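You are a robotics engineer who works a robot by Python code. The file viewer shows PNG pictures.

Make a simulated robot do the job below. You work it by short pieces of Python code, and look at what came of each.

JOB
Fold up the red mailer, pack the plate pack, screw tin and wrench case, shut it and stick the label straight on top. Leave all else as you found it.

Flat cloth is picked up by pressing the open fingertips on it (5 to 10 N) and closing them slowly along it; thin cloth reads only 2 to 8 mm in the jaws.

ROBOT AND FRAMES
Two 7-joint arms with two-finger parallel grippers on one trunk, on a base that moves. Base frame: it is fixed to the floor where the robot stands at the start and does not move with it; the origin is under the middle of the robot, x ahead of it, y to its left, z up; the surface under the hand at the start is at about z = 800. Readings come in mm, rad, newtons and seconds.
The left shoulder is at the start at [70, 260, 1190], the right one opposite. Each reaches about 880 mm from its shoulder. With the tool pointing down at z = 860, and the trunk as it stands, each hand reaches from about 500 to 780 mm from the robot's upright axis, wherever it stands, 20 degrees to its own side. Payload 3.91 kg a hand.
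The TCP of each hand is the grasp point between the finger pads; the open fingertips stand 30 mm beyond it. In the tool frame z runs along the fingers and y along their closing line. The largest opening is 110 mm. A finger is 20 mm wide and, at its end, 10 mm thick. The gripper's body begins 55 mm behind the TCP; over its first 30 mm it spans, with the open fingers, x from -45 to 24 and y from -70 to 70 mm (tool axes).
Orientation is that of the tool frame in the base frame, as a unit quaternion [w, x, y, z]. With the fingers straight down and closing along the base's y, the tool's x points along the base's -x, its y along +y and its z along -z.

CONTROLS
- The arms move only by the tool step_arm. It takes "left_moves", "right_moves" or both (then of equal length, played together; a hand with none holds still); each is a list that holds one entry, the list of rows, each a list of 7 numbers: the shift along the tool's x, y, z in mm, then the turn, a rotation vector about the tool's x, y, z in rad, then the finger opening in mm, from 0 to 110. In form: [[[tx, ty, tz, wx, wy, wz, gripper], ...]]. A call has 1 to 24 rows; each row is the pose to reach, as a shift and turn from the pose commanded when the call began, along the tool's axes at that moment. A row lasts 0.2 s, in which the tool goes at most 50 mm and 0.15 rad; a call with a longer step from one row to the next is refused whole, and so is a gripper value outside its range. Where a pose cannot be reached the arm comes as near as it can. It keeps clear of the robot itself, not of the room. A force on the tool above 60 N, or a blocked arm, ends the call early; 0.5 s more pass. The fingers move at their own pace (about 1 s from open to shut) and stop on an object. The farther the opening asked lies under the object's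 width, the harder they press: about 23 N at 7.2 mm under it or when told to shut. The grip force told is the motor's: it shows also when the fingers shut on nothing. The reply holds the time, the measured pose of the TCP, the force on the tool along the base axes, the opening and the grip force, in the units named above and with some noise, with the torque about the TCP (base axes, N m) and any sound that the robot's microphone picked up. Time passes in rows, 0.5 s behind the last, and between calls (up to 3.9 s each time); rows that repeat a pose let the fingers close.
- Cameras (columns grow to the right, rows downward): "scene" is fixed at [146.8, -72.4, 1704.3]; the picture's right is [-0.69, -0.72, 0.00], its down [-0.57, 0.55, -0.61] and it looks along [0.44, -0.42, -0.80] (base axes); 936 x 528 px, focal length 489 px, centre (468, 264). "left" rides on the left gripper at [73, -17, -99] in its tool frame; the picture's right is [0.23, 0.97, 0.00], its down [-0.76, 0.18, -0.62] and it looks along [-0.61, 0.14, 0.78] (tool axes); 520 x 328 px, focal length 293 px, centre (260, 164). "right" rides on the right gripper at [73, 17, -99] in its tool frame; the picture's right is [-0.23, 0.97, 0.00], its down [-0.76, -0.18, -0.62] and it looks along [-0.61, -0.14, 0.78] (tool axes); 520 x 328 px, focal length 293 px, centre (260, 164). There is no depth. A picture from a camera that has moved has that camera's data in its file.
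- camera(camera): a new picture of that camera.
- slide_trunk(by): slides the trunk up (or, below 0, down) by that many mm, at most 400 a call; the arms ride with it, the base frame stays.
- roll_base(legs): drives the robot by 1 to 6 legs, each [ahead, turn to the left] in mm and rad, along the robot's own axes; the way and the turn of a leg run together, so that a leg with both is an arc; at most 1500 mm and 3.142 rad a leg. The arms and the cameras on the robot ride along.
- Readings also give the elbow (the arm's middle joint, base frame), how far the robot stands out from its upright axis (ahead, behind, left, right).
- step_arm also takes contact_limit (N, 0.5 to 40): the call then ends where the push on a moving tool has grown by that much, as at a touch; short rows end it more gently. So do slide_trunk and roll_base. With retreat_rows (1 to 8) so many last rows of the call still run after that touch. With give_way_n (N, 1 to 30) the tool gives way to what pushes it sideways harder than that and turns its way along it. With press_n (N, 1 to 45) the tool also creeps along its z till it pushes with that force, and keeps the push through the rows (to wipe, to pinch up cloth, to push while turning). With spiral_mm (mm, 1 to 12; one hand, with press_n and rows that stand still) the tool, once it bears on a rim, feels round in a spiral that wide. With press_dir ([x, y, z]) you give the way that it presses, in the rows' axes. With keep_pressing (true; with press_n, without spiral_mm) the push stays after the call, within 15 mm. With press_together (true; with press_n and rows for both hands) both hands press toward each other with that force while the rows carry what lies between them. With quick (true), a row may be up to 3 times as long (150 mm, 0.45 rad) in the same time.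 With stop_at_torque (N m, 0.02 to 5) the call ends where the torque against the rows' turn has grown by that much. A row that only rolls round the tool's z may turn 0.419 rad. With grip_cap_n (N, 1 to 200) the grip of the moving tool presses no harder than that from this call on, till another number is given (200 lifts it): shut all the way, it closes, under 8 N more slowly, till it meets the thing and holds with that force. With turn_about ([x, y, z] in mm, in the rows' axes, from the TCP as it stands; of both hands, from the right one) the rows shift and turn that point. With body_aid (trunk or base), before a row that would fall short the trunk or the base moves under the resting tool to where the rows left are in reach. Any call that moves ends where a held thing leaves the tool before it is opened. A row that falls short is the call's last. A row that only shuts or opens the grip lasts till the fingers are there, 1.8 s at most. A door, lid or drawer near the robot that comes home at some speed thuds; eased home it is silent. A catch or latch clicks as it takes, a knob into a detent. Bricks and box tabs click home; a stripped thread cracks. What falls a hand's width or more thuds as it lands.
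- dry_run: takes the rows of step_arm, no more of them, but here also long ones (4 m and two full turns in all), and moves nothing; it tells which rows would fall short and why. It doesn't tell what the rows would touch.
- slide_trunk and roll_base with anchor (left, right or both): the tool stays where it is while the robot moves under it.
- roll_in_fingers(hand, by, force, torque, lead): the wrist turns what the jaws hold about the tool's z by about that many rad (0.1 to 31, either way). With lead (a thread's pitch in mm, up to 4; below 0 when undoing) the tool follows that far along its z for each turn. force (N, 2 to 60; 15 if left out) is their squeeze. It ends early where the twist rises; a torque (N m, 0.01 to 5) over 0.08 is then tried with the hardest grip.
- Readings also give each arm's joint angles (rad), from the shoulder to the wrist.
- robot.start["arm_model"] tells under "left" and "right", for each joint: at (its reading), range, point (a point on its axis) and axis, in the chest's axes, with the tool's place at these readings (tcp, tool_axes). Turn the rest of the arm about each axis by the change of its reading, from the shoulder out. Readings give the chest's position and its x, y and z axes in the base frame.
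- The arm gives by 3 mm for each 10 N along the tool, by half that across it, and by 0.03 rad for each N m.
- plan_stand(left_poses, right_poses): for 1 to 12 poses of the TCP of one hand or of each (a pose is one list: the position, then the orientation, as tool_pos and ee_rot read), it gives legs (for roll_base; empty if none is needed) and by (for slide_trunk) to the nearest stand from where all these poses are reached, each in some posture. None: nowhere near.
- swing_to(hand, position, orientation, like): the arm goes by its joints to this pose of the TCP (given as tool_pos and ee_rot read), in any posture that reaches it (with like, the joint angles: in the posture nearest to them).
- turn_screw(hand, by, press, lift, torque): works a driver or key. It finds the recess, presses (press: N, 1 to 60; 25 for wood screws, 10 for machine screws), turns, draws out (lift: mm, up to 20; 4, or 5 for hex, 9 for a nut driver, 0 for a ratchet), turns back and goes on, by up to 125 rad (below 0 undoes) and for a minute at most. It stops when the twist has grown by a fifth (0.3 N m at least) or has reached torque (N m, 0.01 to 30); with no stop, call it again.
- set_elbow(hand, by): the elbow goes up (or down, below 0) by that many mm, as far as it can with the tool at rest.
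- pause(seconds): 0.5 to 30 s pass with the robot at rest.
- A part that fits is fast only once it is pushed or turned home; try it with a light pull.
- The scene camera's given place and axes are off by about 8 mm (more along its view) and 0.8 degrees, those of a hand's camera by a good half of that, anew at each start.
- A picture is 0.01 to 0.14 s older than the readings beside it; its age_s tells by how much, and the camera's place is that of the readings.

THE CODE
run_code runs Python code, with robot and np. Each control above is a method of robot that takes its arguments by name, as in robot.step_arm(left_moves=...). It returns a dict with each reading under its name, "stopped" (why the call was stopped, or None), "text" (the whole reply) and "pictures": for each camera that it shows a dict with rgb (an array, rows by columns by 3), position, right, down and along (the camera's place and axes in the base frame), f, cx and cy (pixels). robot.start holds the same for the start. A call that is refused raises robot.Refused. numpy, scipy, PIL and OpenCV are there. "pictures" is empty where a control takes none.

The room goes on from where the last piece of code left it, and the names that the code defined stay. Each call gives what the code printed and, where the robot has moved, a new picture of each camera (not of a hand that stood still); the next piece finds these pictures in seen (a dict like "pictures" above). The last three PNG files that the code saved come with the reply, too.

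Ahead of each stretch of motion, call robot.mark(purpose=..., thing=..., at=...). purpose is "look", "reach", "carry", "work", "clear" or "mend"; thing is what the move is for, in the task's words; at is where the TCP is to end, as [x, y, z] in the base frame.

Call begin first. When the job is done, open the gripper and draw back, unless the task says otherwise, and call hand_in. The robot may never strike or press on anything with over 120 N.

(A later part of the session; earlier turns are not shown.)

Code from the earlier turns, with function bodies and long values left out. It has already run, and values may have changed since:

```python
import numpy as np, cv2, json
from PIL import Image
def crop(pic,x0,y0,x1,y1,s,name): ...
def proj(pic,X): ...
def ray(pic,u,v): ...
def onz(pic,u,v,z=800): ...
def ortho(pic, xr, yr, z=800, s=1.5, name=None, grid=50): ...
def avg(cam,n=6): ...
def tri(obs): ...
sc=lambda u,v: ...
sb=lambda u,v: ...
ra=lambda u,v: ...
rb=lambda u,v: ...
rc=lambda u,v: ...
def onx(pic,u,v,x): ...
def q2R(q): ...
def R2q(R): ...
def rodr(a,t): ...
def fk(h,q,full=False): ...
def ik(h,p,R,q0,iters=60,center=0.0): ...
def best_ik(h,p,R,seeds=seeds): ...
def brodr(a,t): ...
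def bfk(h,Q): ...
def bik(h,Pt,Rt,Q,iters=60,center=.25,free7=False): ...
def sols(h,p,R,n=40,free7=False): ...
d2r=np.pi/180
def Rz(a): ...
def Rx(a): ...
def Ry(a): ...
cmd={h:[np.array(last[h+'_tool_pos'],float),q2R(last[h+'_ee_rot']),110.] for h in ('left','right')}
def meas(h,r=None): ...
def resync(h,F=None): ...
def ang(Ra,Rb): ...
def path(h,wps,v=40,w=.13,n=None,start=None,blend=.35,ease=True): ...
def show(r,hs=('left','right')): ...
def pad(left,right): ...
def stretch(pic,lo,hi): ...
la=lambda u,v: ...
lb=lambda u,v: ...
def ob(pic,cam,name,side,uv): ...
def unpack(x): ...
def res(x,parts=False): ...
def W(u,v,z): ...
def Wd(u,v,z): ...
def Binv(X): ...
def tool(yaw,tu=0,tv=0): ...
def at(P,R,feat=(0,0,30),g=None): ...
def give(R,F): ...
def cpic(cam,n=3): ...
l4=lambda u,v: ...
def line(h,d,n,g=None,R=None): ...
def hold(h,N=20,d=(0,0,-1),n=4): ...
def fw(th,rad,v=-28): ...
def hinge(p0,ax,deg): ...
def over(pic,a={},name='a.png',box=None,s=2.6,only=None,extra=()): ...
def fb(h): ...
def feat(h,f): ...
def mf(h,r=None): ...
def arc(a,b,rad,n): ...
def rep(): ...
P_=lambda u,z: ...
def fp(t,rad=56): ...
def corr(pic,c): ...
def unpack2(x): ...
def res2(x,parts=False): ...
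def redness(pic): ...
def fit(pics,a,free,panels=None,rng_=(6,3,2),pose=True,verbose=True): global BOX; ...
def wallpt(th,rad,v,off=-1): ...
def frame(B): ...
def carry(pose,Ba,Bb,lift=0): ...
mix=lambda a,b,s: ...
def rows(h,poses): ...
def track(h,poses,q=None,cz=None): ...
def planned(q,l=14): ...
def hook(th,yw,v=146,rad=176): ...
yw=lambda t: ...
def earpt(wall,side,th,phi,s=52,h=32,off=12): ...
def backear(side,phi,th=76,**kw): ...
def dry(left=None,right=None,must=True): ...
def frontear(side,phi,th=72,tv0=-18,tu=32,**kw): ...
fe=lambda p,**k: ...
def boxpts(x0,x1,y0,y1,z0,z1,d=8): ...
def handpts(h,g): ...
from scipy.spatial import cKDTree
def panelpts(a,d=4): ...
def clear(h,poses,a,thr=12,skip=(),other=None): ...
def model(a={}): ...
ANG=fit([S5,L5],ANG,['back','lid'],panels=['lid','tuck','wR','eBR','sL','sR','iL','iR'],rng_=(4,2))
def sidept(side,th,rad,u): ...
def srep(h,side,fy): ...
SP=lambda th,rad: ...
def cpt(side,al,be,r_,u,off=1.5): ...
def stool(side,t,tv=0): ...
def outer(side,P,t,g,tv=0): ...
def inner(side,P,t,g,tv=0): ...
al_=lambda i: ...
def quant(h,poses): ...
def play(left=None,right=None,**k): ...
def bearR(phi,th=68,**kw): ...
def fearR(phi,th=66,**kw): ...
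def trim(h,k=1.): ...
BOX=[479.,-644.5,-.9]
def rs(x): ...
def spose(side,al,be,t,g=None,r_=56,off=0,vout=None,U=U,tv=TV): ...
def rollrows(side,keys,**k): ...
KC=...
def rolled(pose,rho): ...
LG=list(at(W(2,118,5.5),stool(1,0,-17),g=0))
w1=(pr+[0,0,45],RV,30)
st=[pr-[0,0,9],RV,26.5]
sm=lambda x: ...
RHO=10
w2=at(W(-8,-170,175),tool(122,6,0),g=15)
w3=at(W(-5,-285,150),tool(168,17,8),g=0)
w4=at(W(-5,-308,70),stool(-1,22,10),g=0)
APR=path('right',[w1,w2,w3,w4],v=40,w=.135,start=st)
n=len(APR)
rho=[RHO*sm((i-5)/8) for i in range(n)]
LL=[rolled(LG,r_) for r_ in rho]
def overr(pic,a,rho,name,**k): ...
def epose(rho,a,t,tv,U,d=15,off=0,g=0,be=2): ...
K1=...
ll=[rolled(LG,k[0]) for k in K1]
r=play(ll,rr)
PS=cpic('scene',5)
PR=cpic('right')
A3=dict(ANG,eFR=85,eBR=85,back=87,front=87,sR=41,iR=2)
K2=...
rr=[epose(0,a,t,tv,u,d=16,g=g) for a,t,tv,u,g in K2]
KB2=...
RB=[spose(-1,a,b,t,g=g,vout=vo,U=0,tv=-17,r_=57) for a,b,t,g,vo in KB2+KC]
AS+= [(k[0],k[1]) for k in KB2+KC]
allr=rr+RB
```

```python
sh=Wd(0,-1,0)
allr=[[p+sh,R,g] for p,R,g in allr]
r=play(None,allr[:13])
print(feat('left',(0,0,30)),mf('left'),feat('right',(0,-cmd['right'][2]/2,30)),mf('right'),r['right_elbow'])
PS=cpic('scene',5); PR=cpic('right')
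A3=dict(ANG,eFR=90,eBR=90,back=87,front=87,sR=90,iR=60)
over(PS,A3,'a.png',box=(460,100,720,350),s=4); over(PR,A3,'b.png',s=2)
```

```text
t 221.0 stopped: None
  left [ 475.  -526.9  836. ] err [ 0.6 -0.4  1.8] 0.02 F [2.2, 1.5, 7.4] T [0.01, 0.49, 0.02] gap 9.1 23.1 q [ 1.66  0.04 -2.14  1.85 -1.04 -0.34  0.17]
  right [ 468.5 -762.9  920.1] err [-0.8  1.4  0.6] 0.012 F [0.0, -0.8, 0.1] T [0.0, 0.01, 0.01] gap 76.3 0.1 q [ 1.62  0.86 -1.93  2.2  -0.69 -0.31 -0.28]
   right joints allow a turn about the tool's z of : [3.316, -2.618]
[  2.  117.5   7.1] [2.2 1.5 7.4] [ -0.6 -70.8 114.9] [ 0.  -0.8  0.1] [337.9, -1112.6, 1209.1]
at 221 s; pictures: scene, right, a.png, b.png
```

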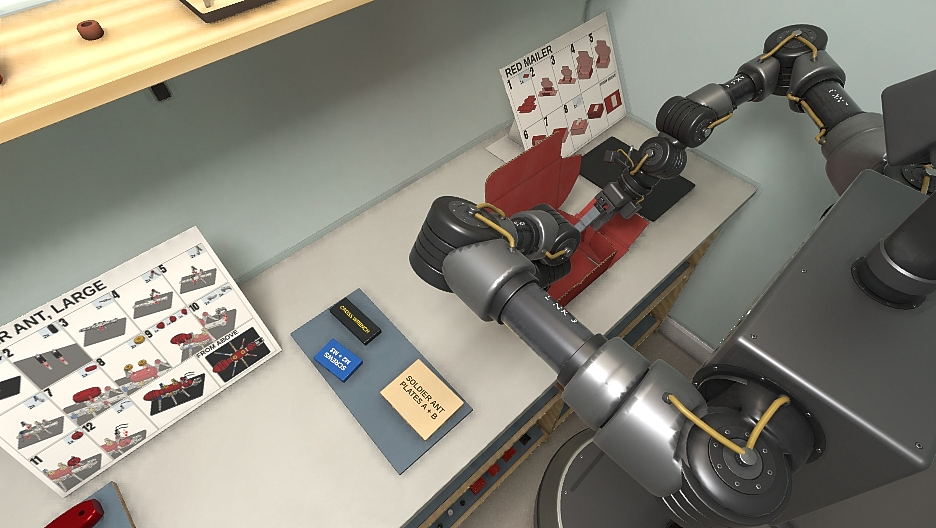

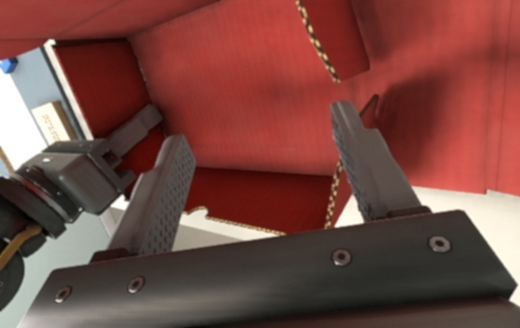

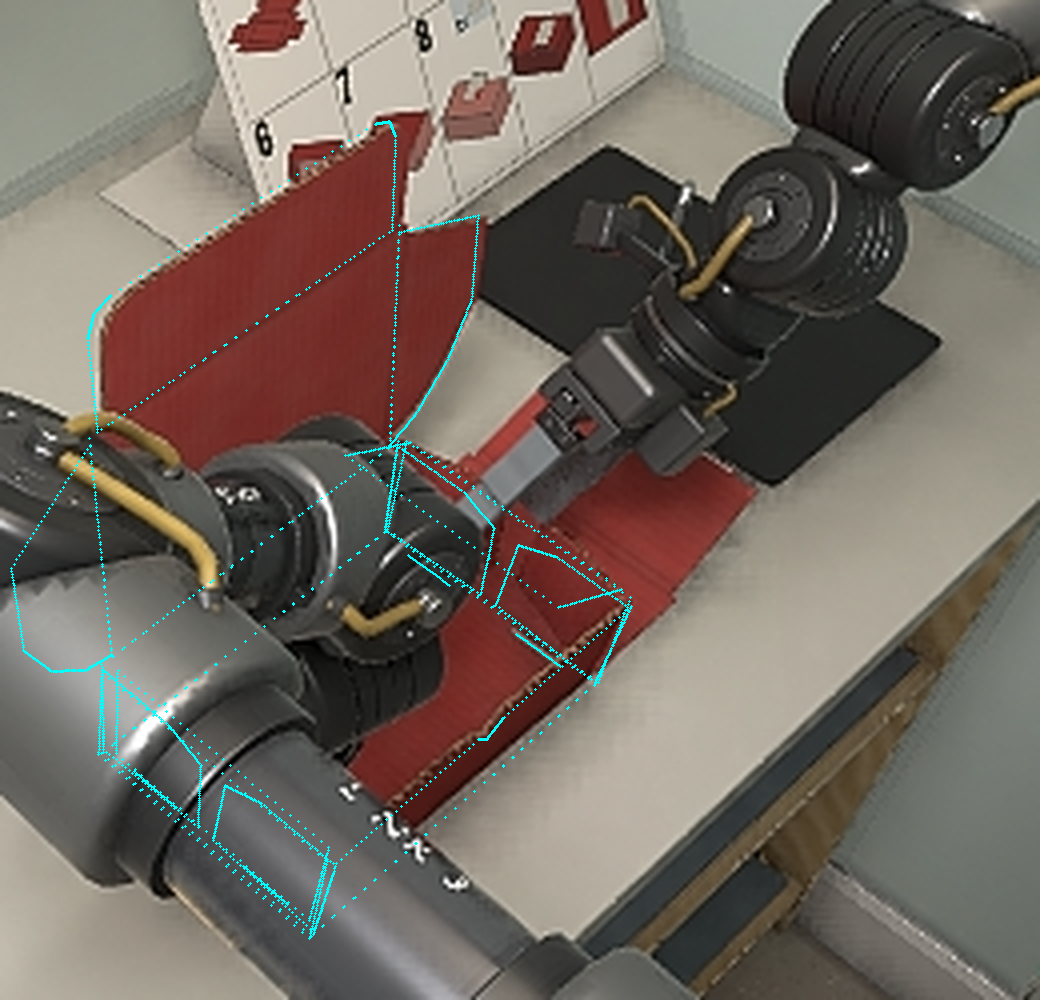

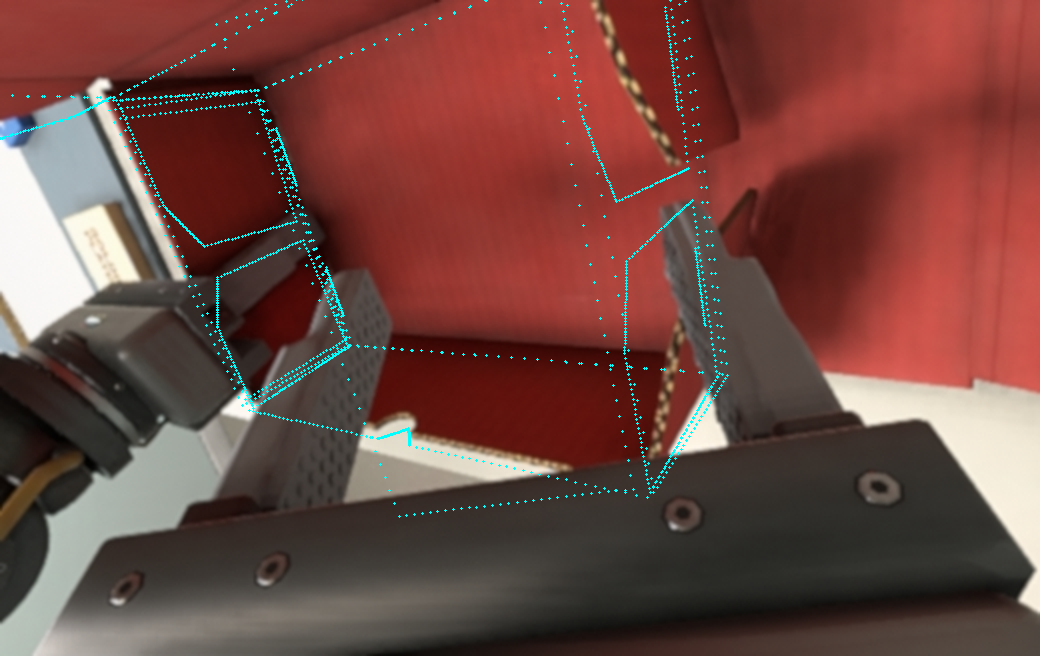

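```python
PS=cpic('scene',6); PR=cpic('right',4); PL=cpic('left')
B0_=list(BOX)
A3=fit([PS,PR],dict(ANG,eFR=76,eBR=76,back=88,front=87,sR=22,iR=5),['back','front','sR','iR'],panels=['back','lid','tuck','wR','front','sR','iR'],rng_=(6,4,2,1.5),pose=True)
over(PS,A3,'a.png',box=(540,150,680,320),s=6); over(PR,A3,'b.png',s=2)
crop(PS,540,150,680,320,6,'c.png')
```

```text
fit [ 485.4 -646.6   -1.2] {'front': np.float64(87.6), 'back': np.float64(89.1), 'lid': -5.1, 'wL': 11.2, 'eBL': 90, 'eFL': 90, 'sL': 90, 'iL': 180, 'eBR': 76, 'eFR': 76, 'tuck': -0.3, 'sR': np.float64(2.8), 'iR': np.float64(22.0)} n [119, 31] med 0.29
at 221 s; pictures: a.png, b.png, c.png
```

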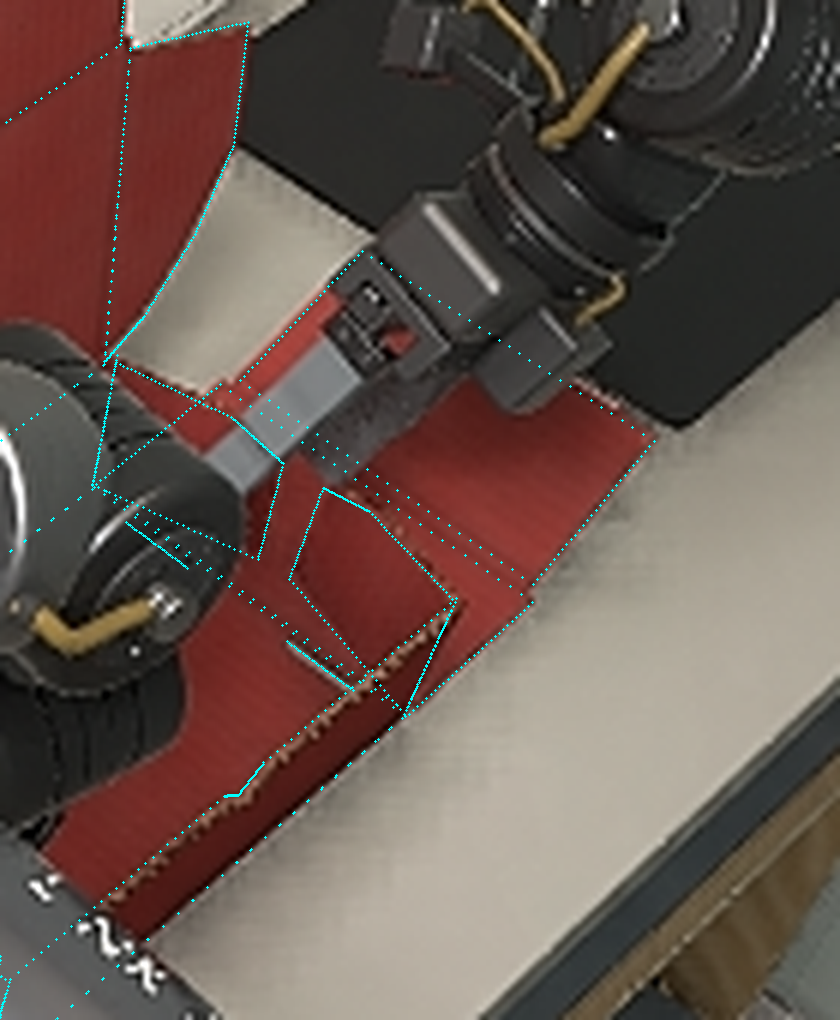

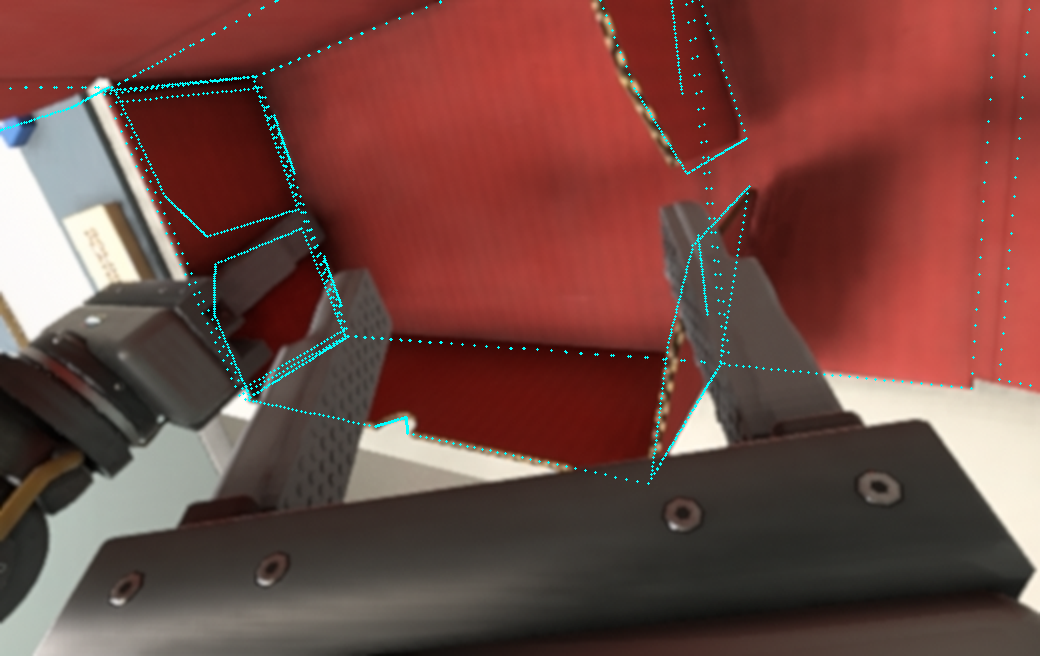

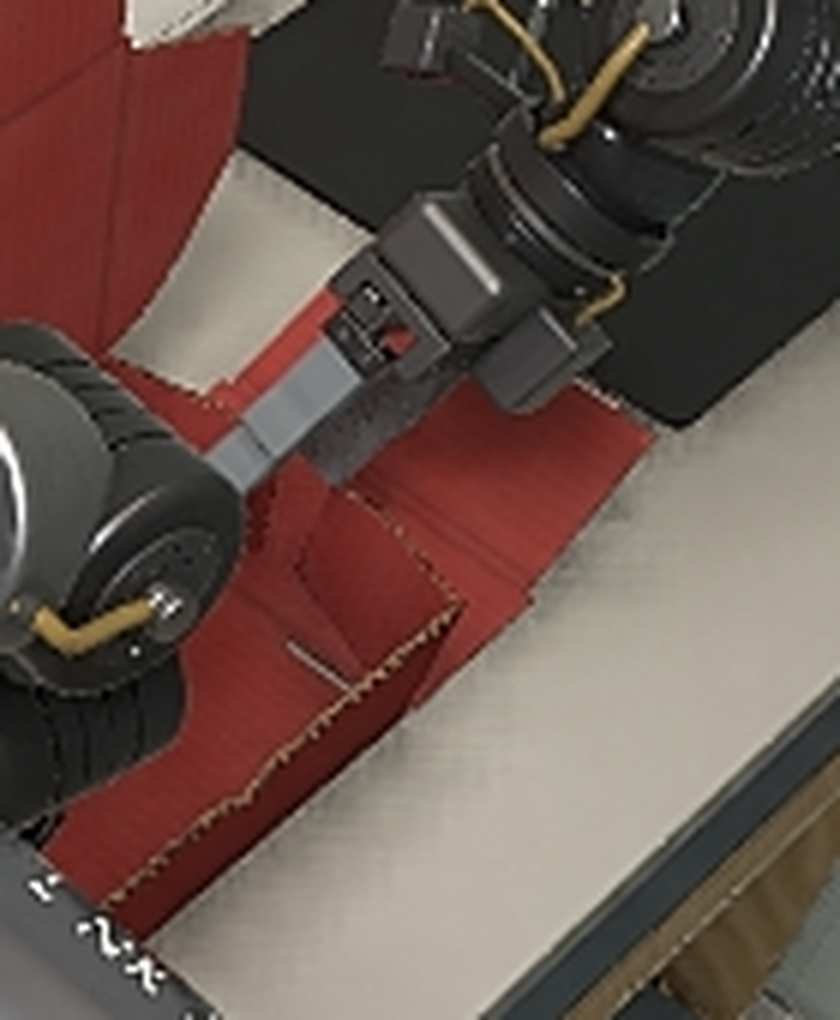

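```python
ANG.update({k:float(v) for k,v in A3.items()}); ANG.update(eFR=73,eBR=76)
LV=tool(270)
print(Binv(earpt('F',-1,87.6,73,57,67.3,0)),Binv(earpt('B',-1,89,76,57,67.3,0)))
pl,Rl=meas('left'); cl=cmd['left']
l0=(cl[0]+[0,0,3],cl[1],26); l1=(cl[0]+[0,0,100],cl[1],32)
l2=at(W(-14,40,122),tool(222,0,-13),g=30); l3=at(W(-3,-100,112),tool(262,0,-2),g=30); l4=at(W(-0.5,-135,90),LV,g=30)
LP=path('left',[l1,l2,l3,l4],v=38,w=.135,start=list(l0)); LP=[list(l0)]+LP
def ppose(al,be,t,g,d=25,tv=5,U=0,off=0):
    "outer pad at the inner panel: on its edge while the panel is flatter than the pad, else with its tip on the face"
    e=lambda x:np.array([np.cos(x*d2r),np.sin(x*d2r)]); ga=al+be
    E=np.array([123.3,1.5])+77.3*e(al)+7*e(al+be/2)+75.5*e(ga)+1.5*e(ga-90)
    P=E-d*e(max(ga,90-t))+off*e(-t)
    return outer(-1,W(U,-P[0],P[1]),t,g,tv)
cr=cmd['right']
r1=(cr[0]+Wd(0,-30,30),cr[1],60); r2=outer(-1,W(0,-262,105),28,50,0); r3=ppose(3,22,28,50,off=12)
r25=(r3[0]+Wd(0,-14,30),r3[1],50)
RP_=path('right',[r1,r2,r25,r3],v=30,n=len(LP)-4)
LP,RP_=pad(LP,RP_); print(len(LP))
clear('left',LP,ANG,thr=16); clear('right',RP_,ANG,thr=16)
def hh(L,R):
    o=[]
    for a,b in zip(L,R):
        A_=np.concatenate(list(handpts('left',a[2]).values()))@a[1].T+a[0]; B_=np.concatenate(list(handpts('right',b[2]).values()))@b[1].T+b[0]
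        o.append(round(cKDTree(A_).query(B_)[0].min()))
    print('hand to hand',o)
hh(LP,RP_)
print([round(x[2][3][1]) for x in track('right',RP_)])
X=np.concatenate(list(handpts('right',50).values()))@RP_[-1][1].T+RP_[-1][0]; print('low near pins',X[X[:,1]<-1020,2].min() if (X[:,1]<-1020).any() else None, X[:,1].min())
dry(LP,RP_)
```

```text
[ -27.85667439 -136.66518717   71.02358201] [  25.37611406 -133.78954805   69.75498762]
18
clear: {('body', 'front'): (9.8, 0), ('body', 'eFL'): (3.9, 0), ('body', 'sL'): (1.6, 0), ('body', 'iL'): (1.4, 0), ('f+', 'base'): (3.8, 0), ('f+', 'eFL'): (13.1, 0), ('f+', 'eBL'): (13.1, 0), ('f+', 'iL'): (9.5, 0), ('f+', 'table'): (5.6, 0), ('f-', 'base'): (11.0, 0), ('f-', 'eFL'): (12.6, 3), ('f-', 'eBL'): (13.0, 0), ('f-', 'sL'): (8.4, 3), ('f-', 'table'): (5.6, 0), ('f-', 'iL'): (15.4, 3), ('f-', 'eFR'): (15.7, 17)}
clear: {('f+', 'eFR'): (8.6, 0), ('f+', 'iR'): (8.4, 10), ('f+', 'table'): (4.6, 13), ('f-', 'iR'): (13.3, 13)}
hand to hand [120, 134, 154, 173, 190, 202, 208, 213, 215, 210, 200, 191, 173, 150, 128, 103, 82, 71]
[-1119, -1128, -1138, -1147, -1153, -1157, -1158, -1158, -1157, -1154, -1150, -1146, -1142, -1140, -1140, -1140, -1140, -1140]
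low near pins 948.0586127275677 -1064.397439066068
DRY left hand would fall short: row 16, 17, 18 (row 16: joint 2, 5 at its end (1 is at the shoulder); short by 24.0 mm and 0.122 rad; no clear posture reaches the last pose from here; it does with the tool turned by [-0.262, 0.0, 0.0] rad about the base axes; with body_aid the robot looks for a place from which the rows are in reach)
Traceback (most recent call last):
  File "code107", line 30, in <module>
    dry(LP,RP_)
    ~~~^^^^^^^^
  File "code60", line 9, in dry
    if must and not ok: raise RuntimeError('dry run failed')
                        ^^^^^^^^^^^^^^^^^^^^^^^^^^^^^^^^^^^^
RuntimeError: dry run failed
at 221 s; pictures: scene
```

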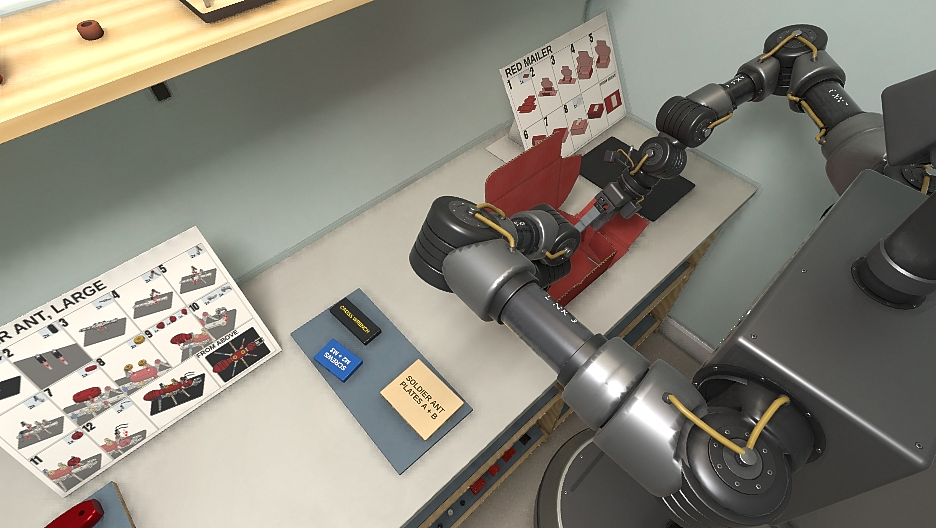

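```python
TVR=8
r3=ppose(3,22,27,46,d=17,off=11,tv=TVR)
r25=(r3[0]+Wd(0,-10,32),r3[1],46); r2=outer(-1,W(0,-262,108),27,50,3)
RP_=path('right',[r1,r2,r25,r3],v=34)
SC=[ppose(3,b,27,g,d=d,tv=TVR,off=o) for b,g,d,o in ((22,46,17,3),(27,42,19,0),(35,36,22,0),(44,30,25,0),(53,22,27,0),(60,14,28,0))]
print(len(RP_),[Binv(p[0]+p[1]@[0,p[2]/2,30]).round(0).tolist() for p in SC])
clear('right',RP_,ANG,thr=16); bs=[22,27,35,44,53,60]; clear('right',SC,lambda i:dict(ANG,iR=bs[i]),thr=12)
print([round(x[2][3][1]) for x in track('right',RP_+SC)])
dry(None,RP_+SC)
robot.mark(purpose='mend',thing='right side wall of the red mailer (take hold of the slipped panel)',at=list(map(float,SC[-1][0])))
r=play(None,RP_+SC)
print(mf('left'),feat('right',(0,7,30)),mf('right'),r['right_elbow'])
PS=cpic('scene',5); PR=cpic('right')
A3=dict(ANG,iR=60)
over(PS,A3,'a.png',box=(540,130,700,320),s=5); over(PR,A3,'b.png',s=2)
```

```text
10 [[0.0, -271.0, 21.0], [-0.0, -265.0, 27.0], [-0.0, -257.0, 34.0], [0.0, -248.0, 40.0], [0.0, -238.0, 47.0], [-0.0, -229.0, 51.0]]
clear: {('f+', 'eFR'): (11.8, 0), ('f+', 'iR'): (8.3, 7), ('f+', 'table'): (11.9, 9), ('f-', 'iR'): (14.8, 9)}
clear: {('f+', 'iR'): (1.5, 5)}
[-1121, -1133, -1145, -1152, -1152, -1150, -1145, -1139, -1134, -1132, -1130, -1129, -1129, -1127, -1126, -1124]
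DRY every row is in reach
t 224.5 stopped: None
  left [ 474.9 -526.8  836. ] err [ 0.5 -0.3  1.8] 0.023 F [1.7, 0.8, 6.0] T [0.02, 0.45, 0.01] gap 9.1 23.0 q [ 1.66  0.04 -2.14  1.86 -1.05 -0.33  0.18]
  right [ 484.  -883.2  880.6] err [-0.7 -0.1 -0. ] 0.017 F [-1.1, -1.7, -0.8] T [0.01, -0.02, 0.01] gap 14.1 0.4 q [ 1.67  0.89 -2.04  1.73 -0.91  0.41 -0.68]
   right joints allow a turn about the tool's z of : [3.84, -2.443]
[1.7 0.8 6. ] [  -1.  -229.6   50.9] [-1.1 -1.7 -0.8] [330.7, -1121.5, 1213.3]
at 224 s; pictures: scene, right, a.png, b.png
```

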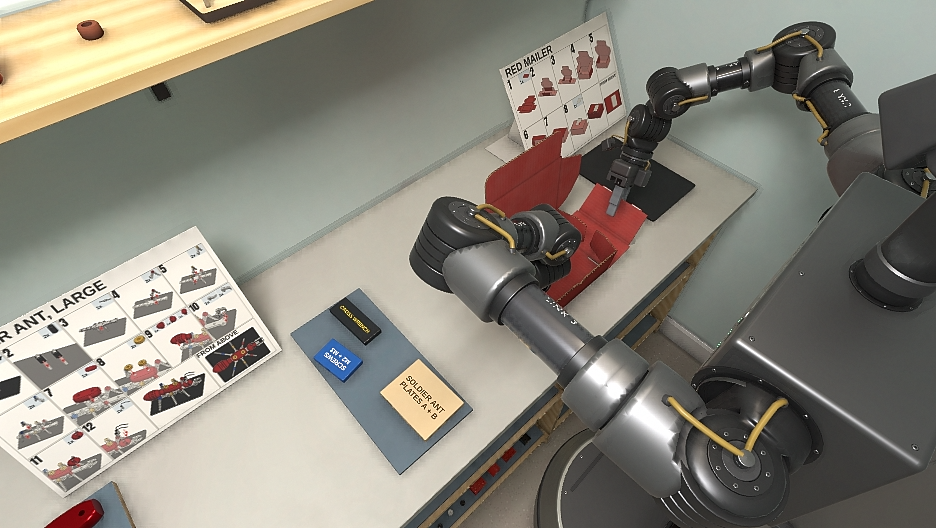

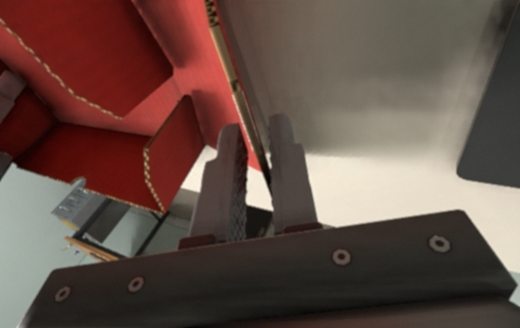

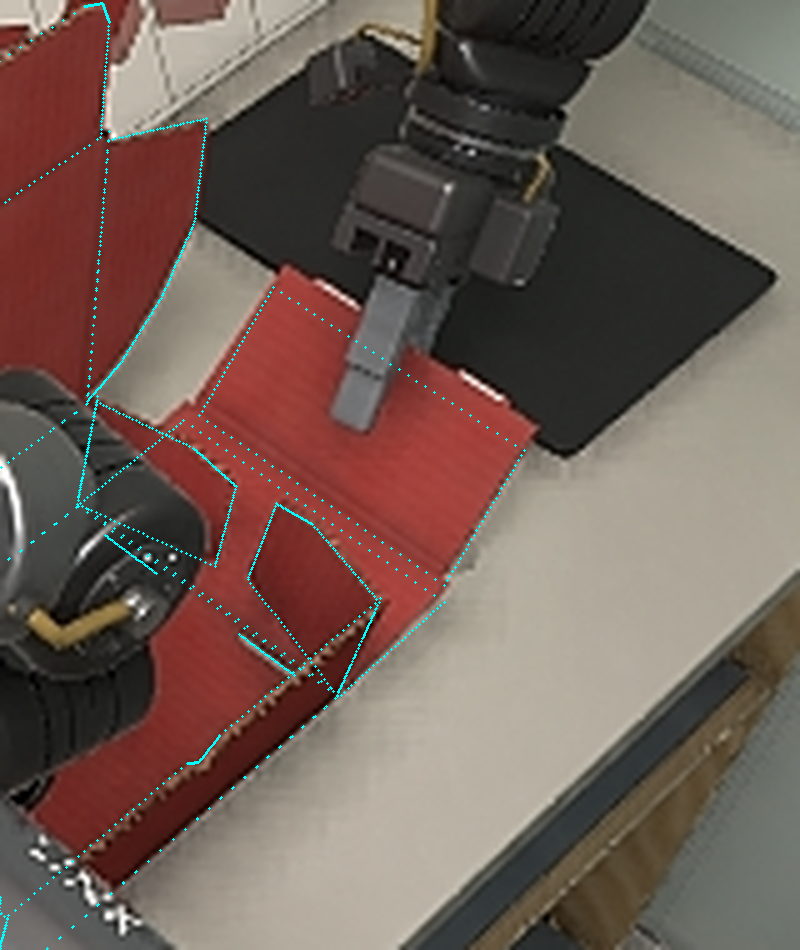

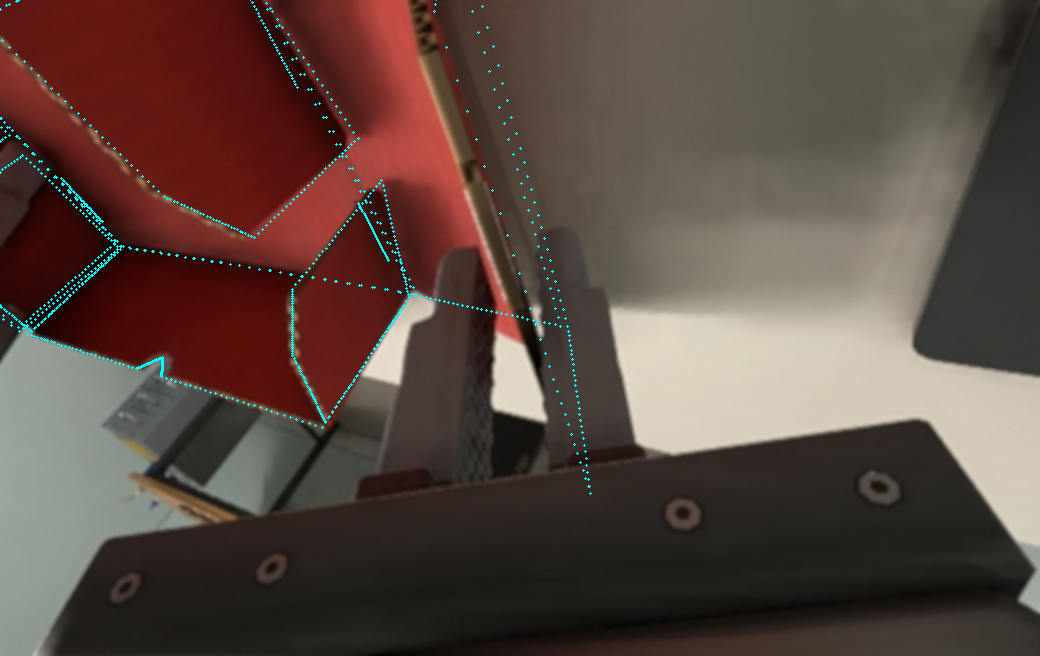

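```python
A3=fit([PS,PR],dict(ANG,sR=10,iR=45),['sR','iR'],panels=['sR','iR'],rng_=(4,2,1.5),pose=False)
ANG.update(sR=float(A3['sR']),iR=float(A3['iR']))
print(model(ANG)['iR'].round(1).tolist())
cr=cmd['right']; PIN=[cr[0]+cr[1]@[0,5.5,0],cr[1],0]
cl=cmd['left']
l0=[cl[0]+[0,0,3],cl[1],26]; l1=(cl[0]+[0,0,100],cl[1],32)
l2=at(W(-14,30,122),tool(222,-8,-13),g=36); l3=at(W(-3,-125,118),tool(265,-22,-1),g=44); l4=at(W(-1,-160,72),tool(270,-25),g=44); l5=at(W(-1,-170,47),tool(270,-25),g=44)
LP=[list(cl)]*2+[l0]+path('left',[l1,l2,l3,l4,l5],v=38,w=.135,start=l0)
RP_=[[cr[0]+cr[1]@[0,3,0],cr[1],8],PIN]
LP,RP_=pad(LP,RP_); print(len(LP))
clear('left',LP[6:],ANG,thr=16); hh(LP,RP_)
SW=[list(at(W(-1,v,z),tool(270,tu),g=g)) for v,z,tu,g in ((-165,42,-25,44),(-154,34,-24,44),(-142,25,-23,44),(-130,17,-22,48),(-118,11,-21,48),(-108,8,-20,52),(-104,6,-20,52))]
for p in SW:
    o=[]
    for ph in range(70,135,2):
        e=model(dict(ANG,eFR=ph))['eFR']; X=np.concatenate([e[i]+np.linspace(0,1,40)[:,None]*(e[(i+1)%5]-e[i]) for i in range(5)]); X=np.array([W(*x) for x in X]); T_=(X-p[0])@p[1]
        m=(np.abs(T_[:,1])>p[2]/2)&(np.abs(T_[:,1])<p[2]/2+16)&(T_[:,2]<30)
        o.append((ph,m.sum(),T_[m,0].min() if m.any() else 99))
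    k=[x for x in o if x[2]>=11.5][0]; print('ear pushed to',k)
dry(LP+SW,None)
```

```text
fit [ 485.4 -646.6   -1.2] {'front': 87.6, 'back': 89.1, 'lid': -5.1, 'wL': 11.2, 'eBL': 90.0, 'eFL': 90.0, 'sL': 90.0, 'iL': 180.0, 'eBR': 76, 'eFR': 73, 'tuck': -0.3, 'sR': np.float64(14.2), 'iR': np.float64(42.3)} n [37, 3] med 0.27
[[-75.0, -203.9, 25.0], [-73.0, -245.5, 88.0], [73.0, -245.5, 88.0], [75.0, -203.9, 25.0]]
22
clear: {('f-', 'sL'): (16.0, 0), ('f+', 'eBR'): (10.6, 13), ('f-', 'eFR'): (4.8, 13)}
hand to hand [261, 263, 263, 263, 262, 260, 254, 243, 229, 218, 207, 196, 184, 170, 154, 133, 112, 93, 78, 55, 37, 34]
ear pushed to (72, np.int64(25), np.float64(11.581094690704438))
ear pushed to (88, np.int64(21), np.float64(12.561673659292367))
ear pushed to (106, np.int64(24), np.float64(12.22351060551162))
ear pushed to (122, np.int64(39), np.float64(12.021429651012975))
ear pushed to (134, np.int64(78), np.float64(14.168013316104371))
Traceback (most recent call last):
  File "code109", line 20, in <module>
    k=[x for x in o if x[2]>=11.5][0]; print('ear pushed to',k)
      ~~~~~~~~~~~~~~~~~~~~~~~~~~~~^^^
IndexError: list index out of range
at 224 s; pictures: none, as the robot has not moved
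```

```python
G=25
l2=at(W(-14,30,122),tool(222,-8,-13),g=G); l3=at(W(-3,-128,122),tool(265,-21,-1),g=G); l4=at(W(-1,-167,82),tool(270,-23),g=G); l5=at(W(-1,-171,50),tool(270,-23),g=G)
l1=(cl[0]+[0,0,100],cl[1],G+4); l0=[cl[0]+[0,0,3],cl[1],G+4]
LP=[list(cl)]*2+[l0]+path('left',[l1,l2,l3,l4,l5],v=40,w=.135,start=l0)
LP,RP_=pad(LP,RP_[:2]); print(len(LP))
clear('left',LP[6:],ANG,thr=16); hh(LP,RP_)
SW=[list(at(W(-1,v,z),tool(270,tu),g=G)) for v,z,tu in ((-165,44,-22),(-154,36,-20),(-143,28,-18),(-132,20,-16),(-122,13,-14),(-115,9,-12.5),(-112,7,-12))]
for p in SW:
    o=[]
    for ph in range(70,145,2):
        e=model(dict(ANG,eFR=ph))['eFR']; X=np.concatenate([e[i]+np.linspace(0,1,40)[:,None]*(e[(i+1)%5]-e[i]) for i in range(5)]); X=np.array([W(*x) for x in X]); T_=(X-p[0])@p[1]
        m=(np.abs(T_[:,1])>p[2]/2)&(np.abs(T_[:,1])<p[2]/2+16)&(T_[:,2]<30)
        o.append((ph,m.sum(),round(T_[m,0].min(),1) if m.any() else 99,e[1].round(0)))
    k=[x for x in o if x[2]>=11.5][0]; print('ear pushed to',k)
clear('left',SW,dict(ANG,eFR=130,eBR=130),thr=12,skip=[('f','eFR'),('f','eBR')])
dry(LP+SW,None)
```

```text
22
clear: {('f-', 'eFR'): (11.0, 15), ('f+', 'eBR'): (15.6, 15)}
hand to hand [261, 263, 263, 263, 262, 259, 253, 242, 228, 217, 207, 196, 183, 169, 154, 134, 113, 92, 73, 50, 30, 29]
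ear pushed to (72, np.int64(27), np.float64(13.1), array([  -9., -143.,    7.]))
ear pushed to (82, np.int64(26), np.float64(12.0), array([  -6., -130.,    8.]))
ear pushed to (96, np.int64(26), np.float64(13.0), array([  -6., -112.,    8.]))
ear pushed to (106, np.int64(26), np.float64(11.7), array([  -9., -100.,    8.]))
ear pushed to (116, np.int64(68), np.float64(13.1), array([-13., -88.,   7.]))
ear pushed to (120, np.int64(71), np.float64(11.7), array([-16., -83.,   7.]))
ear pushed to (122, np.int64(68), np.float64(11.5), array([-17., -81.,   7.]))
clear: {('f+', 'base'): (3.0, 6), ('f+', 'sR'): (7.3, 6), ('f+', 'table'): (4.9, 6), ('f-', 'base'): (3.0, 6), ('f-', 'sR'): (7.2, 6), ('f-', 'table'): (4.9, 6)}
DRY every row is in reach
at 224 s; pictures: scene
```

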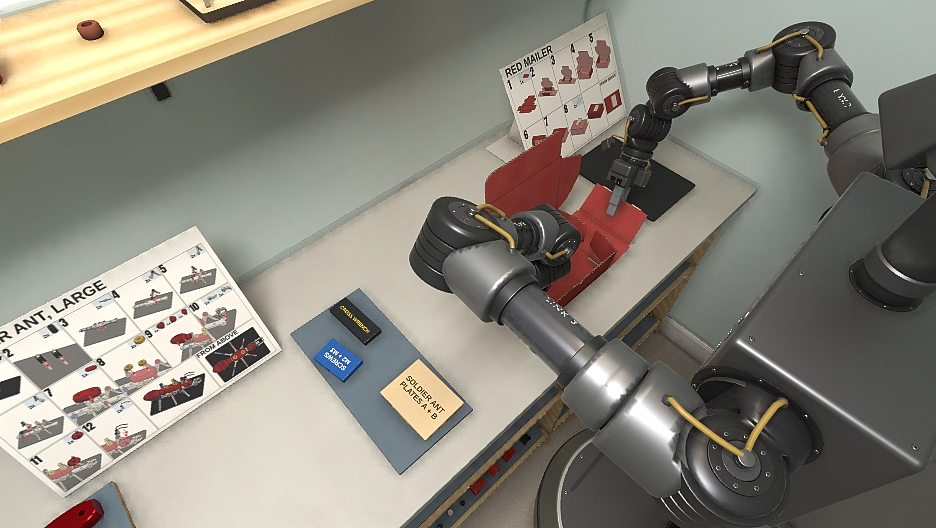

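```python
robot.mark(purpose='reach',thing='right ears of the red mailer',at=list(map(float,LP[-1][0])))
r=play(LP,RP_)
print(feat('left',(0,0,30)),mf('left'),feat('right',(0,0,30)),mf('right'))
PS=cpic('scene',5); PR=cpic('right'); PL=cpic('left')
over(PS,ANG,'a.png',box=(440,130,700,360),s=4); over(PL,ANG,'b.png',s=2); over(PR,ANG,'c.png',s=2)
```

```text
t 229.9 stopped: None
  left [ 480.7 -806.7  876.8] err [-0.5 -0.9 -0.8] 0.003 F [-0.3, -0.1, 0.4] T [0.02, -0.04, -0.01] gap 25.1 0.0 q [ 1.47 -0.35 -1.76  1.03 -1.    0.08  1.38]
  right [ 483.4 -887.5  877.4] err [-1.2  0.5 -0.8] 0.008 F [-0.3, -0.7, 1.4] T [0.1, 0.12, 0.07] gap 2.4 22.7 q [ 1.65  0.89 -2.05  1.71 -0.89  0.41 -0.71]
   left joints allow a turn about the tool's z of : [4.712, -1.92]
   right joints allow a turn about the tool's z of : [3.84, -2.443]
[  -1.5 -171.9   49.2] [-0.3 -0.1  0.4] [  -1.4 -227.4   50.9] [-0.3 -0.7  1.4]
at 230 s; pictures: scene, right, left, a.png, b.png, c.png
```

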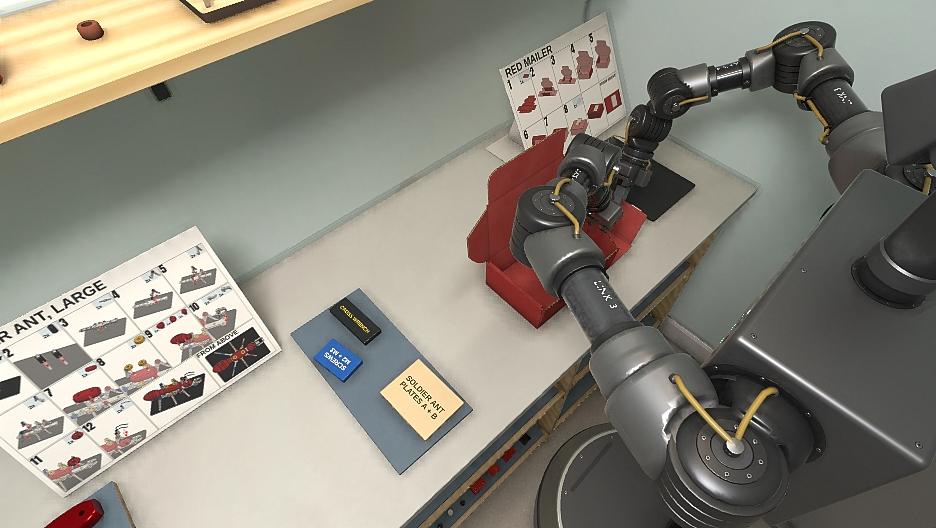

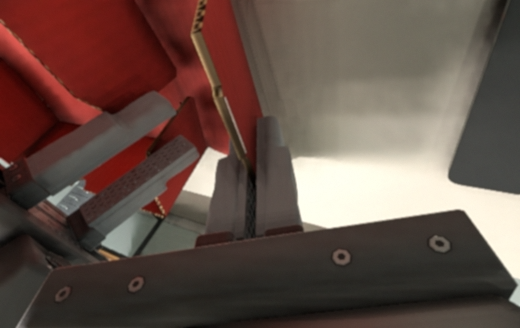

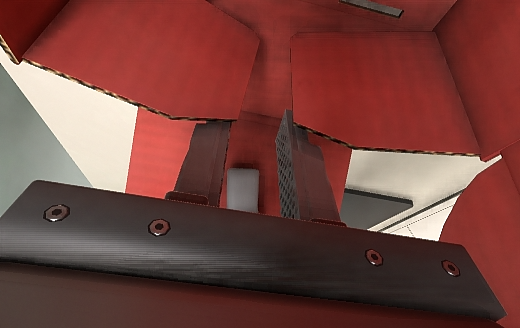

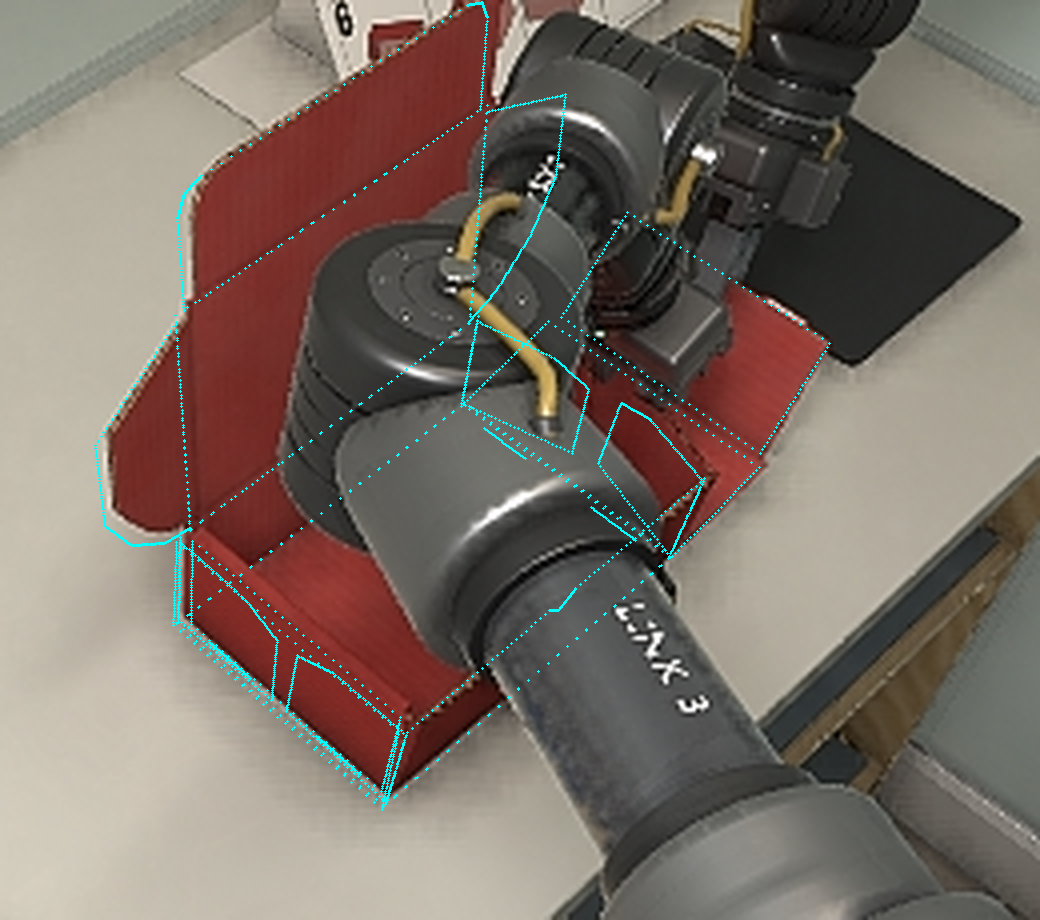

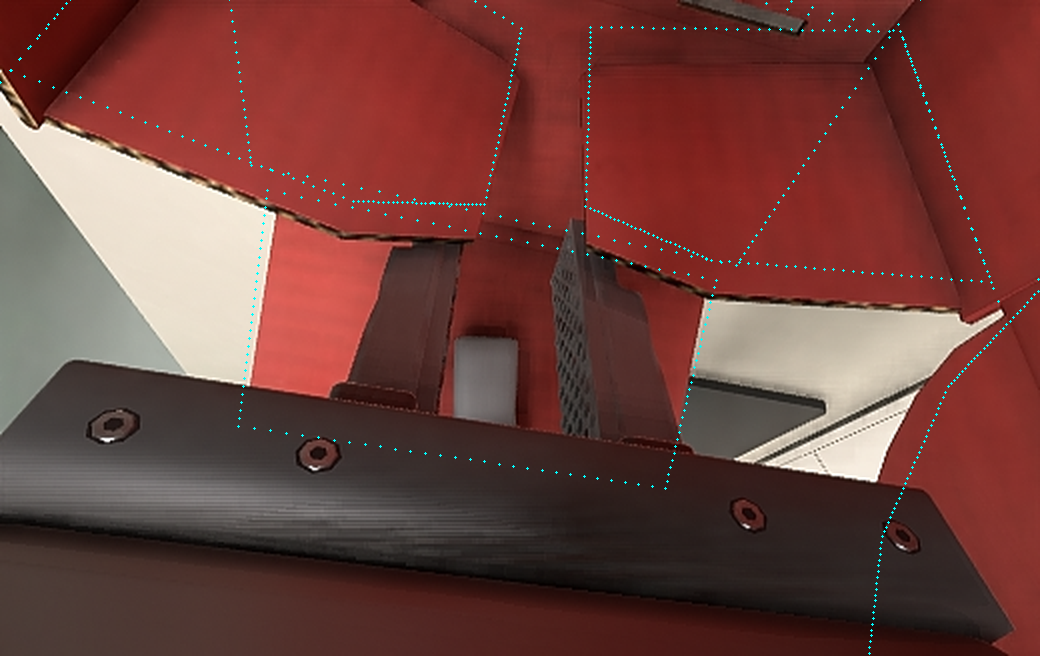

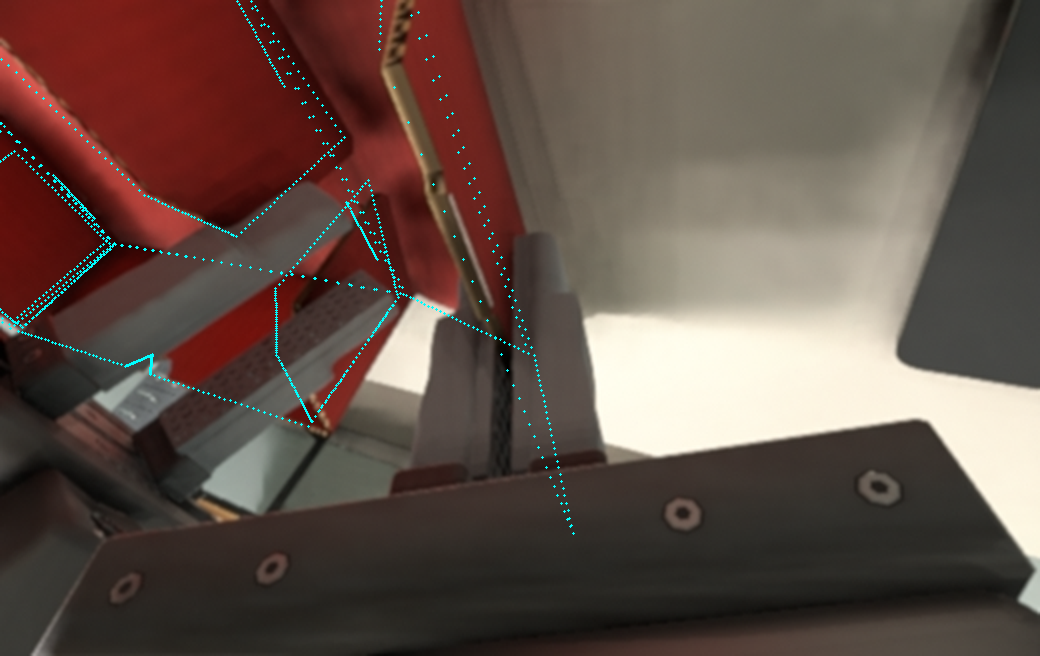

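```python
A3=fit([PS,PL],dict(ANG,sR=10,iR=52),['sR','iR','back','front'],panels=['back','lid','tuck','wL','wR','front','sL','sR','iR'],rng_=(5,3,2,1.5),pose=True)
over(PS,A3,'a.png',box=(440,130,700,360),s=4); over(PL,A3,'b.png',s=2)
print(feat('left',(0,0,30)),feat('right',(0,0,30)))
```

```text
fit [ 486.9 -655.1   -1.7] {'front': np.float64(88.1), 'back': np.float64(89.2), 'lid': -5.1, 'wL': 11.2, 'eBL': 90.0, 'eFL': 90.0, 'sL': 90.0, 'iL': 180.0, 'eBR': 76, 'eFR': 73, 'tuck': -0.3, 'sR': np.float64(7.3), 'iR': np.float64(53.8)} n [158, 17] med 0.28
[  -1.7 -163.5   49.2] [  -1.  -219.    50.9]
at 230 s; pictures: a.png, b.png
```

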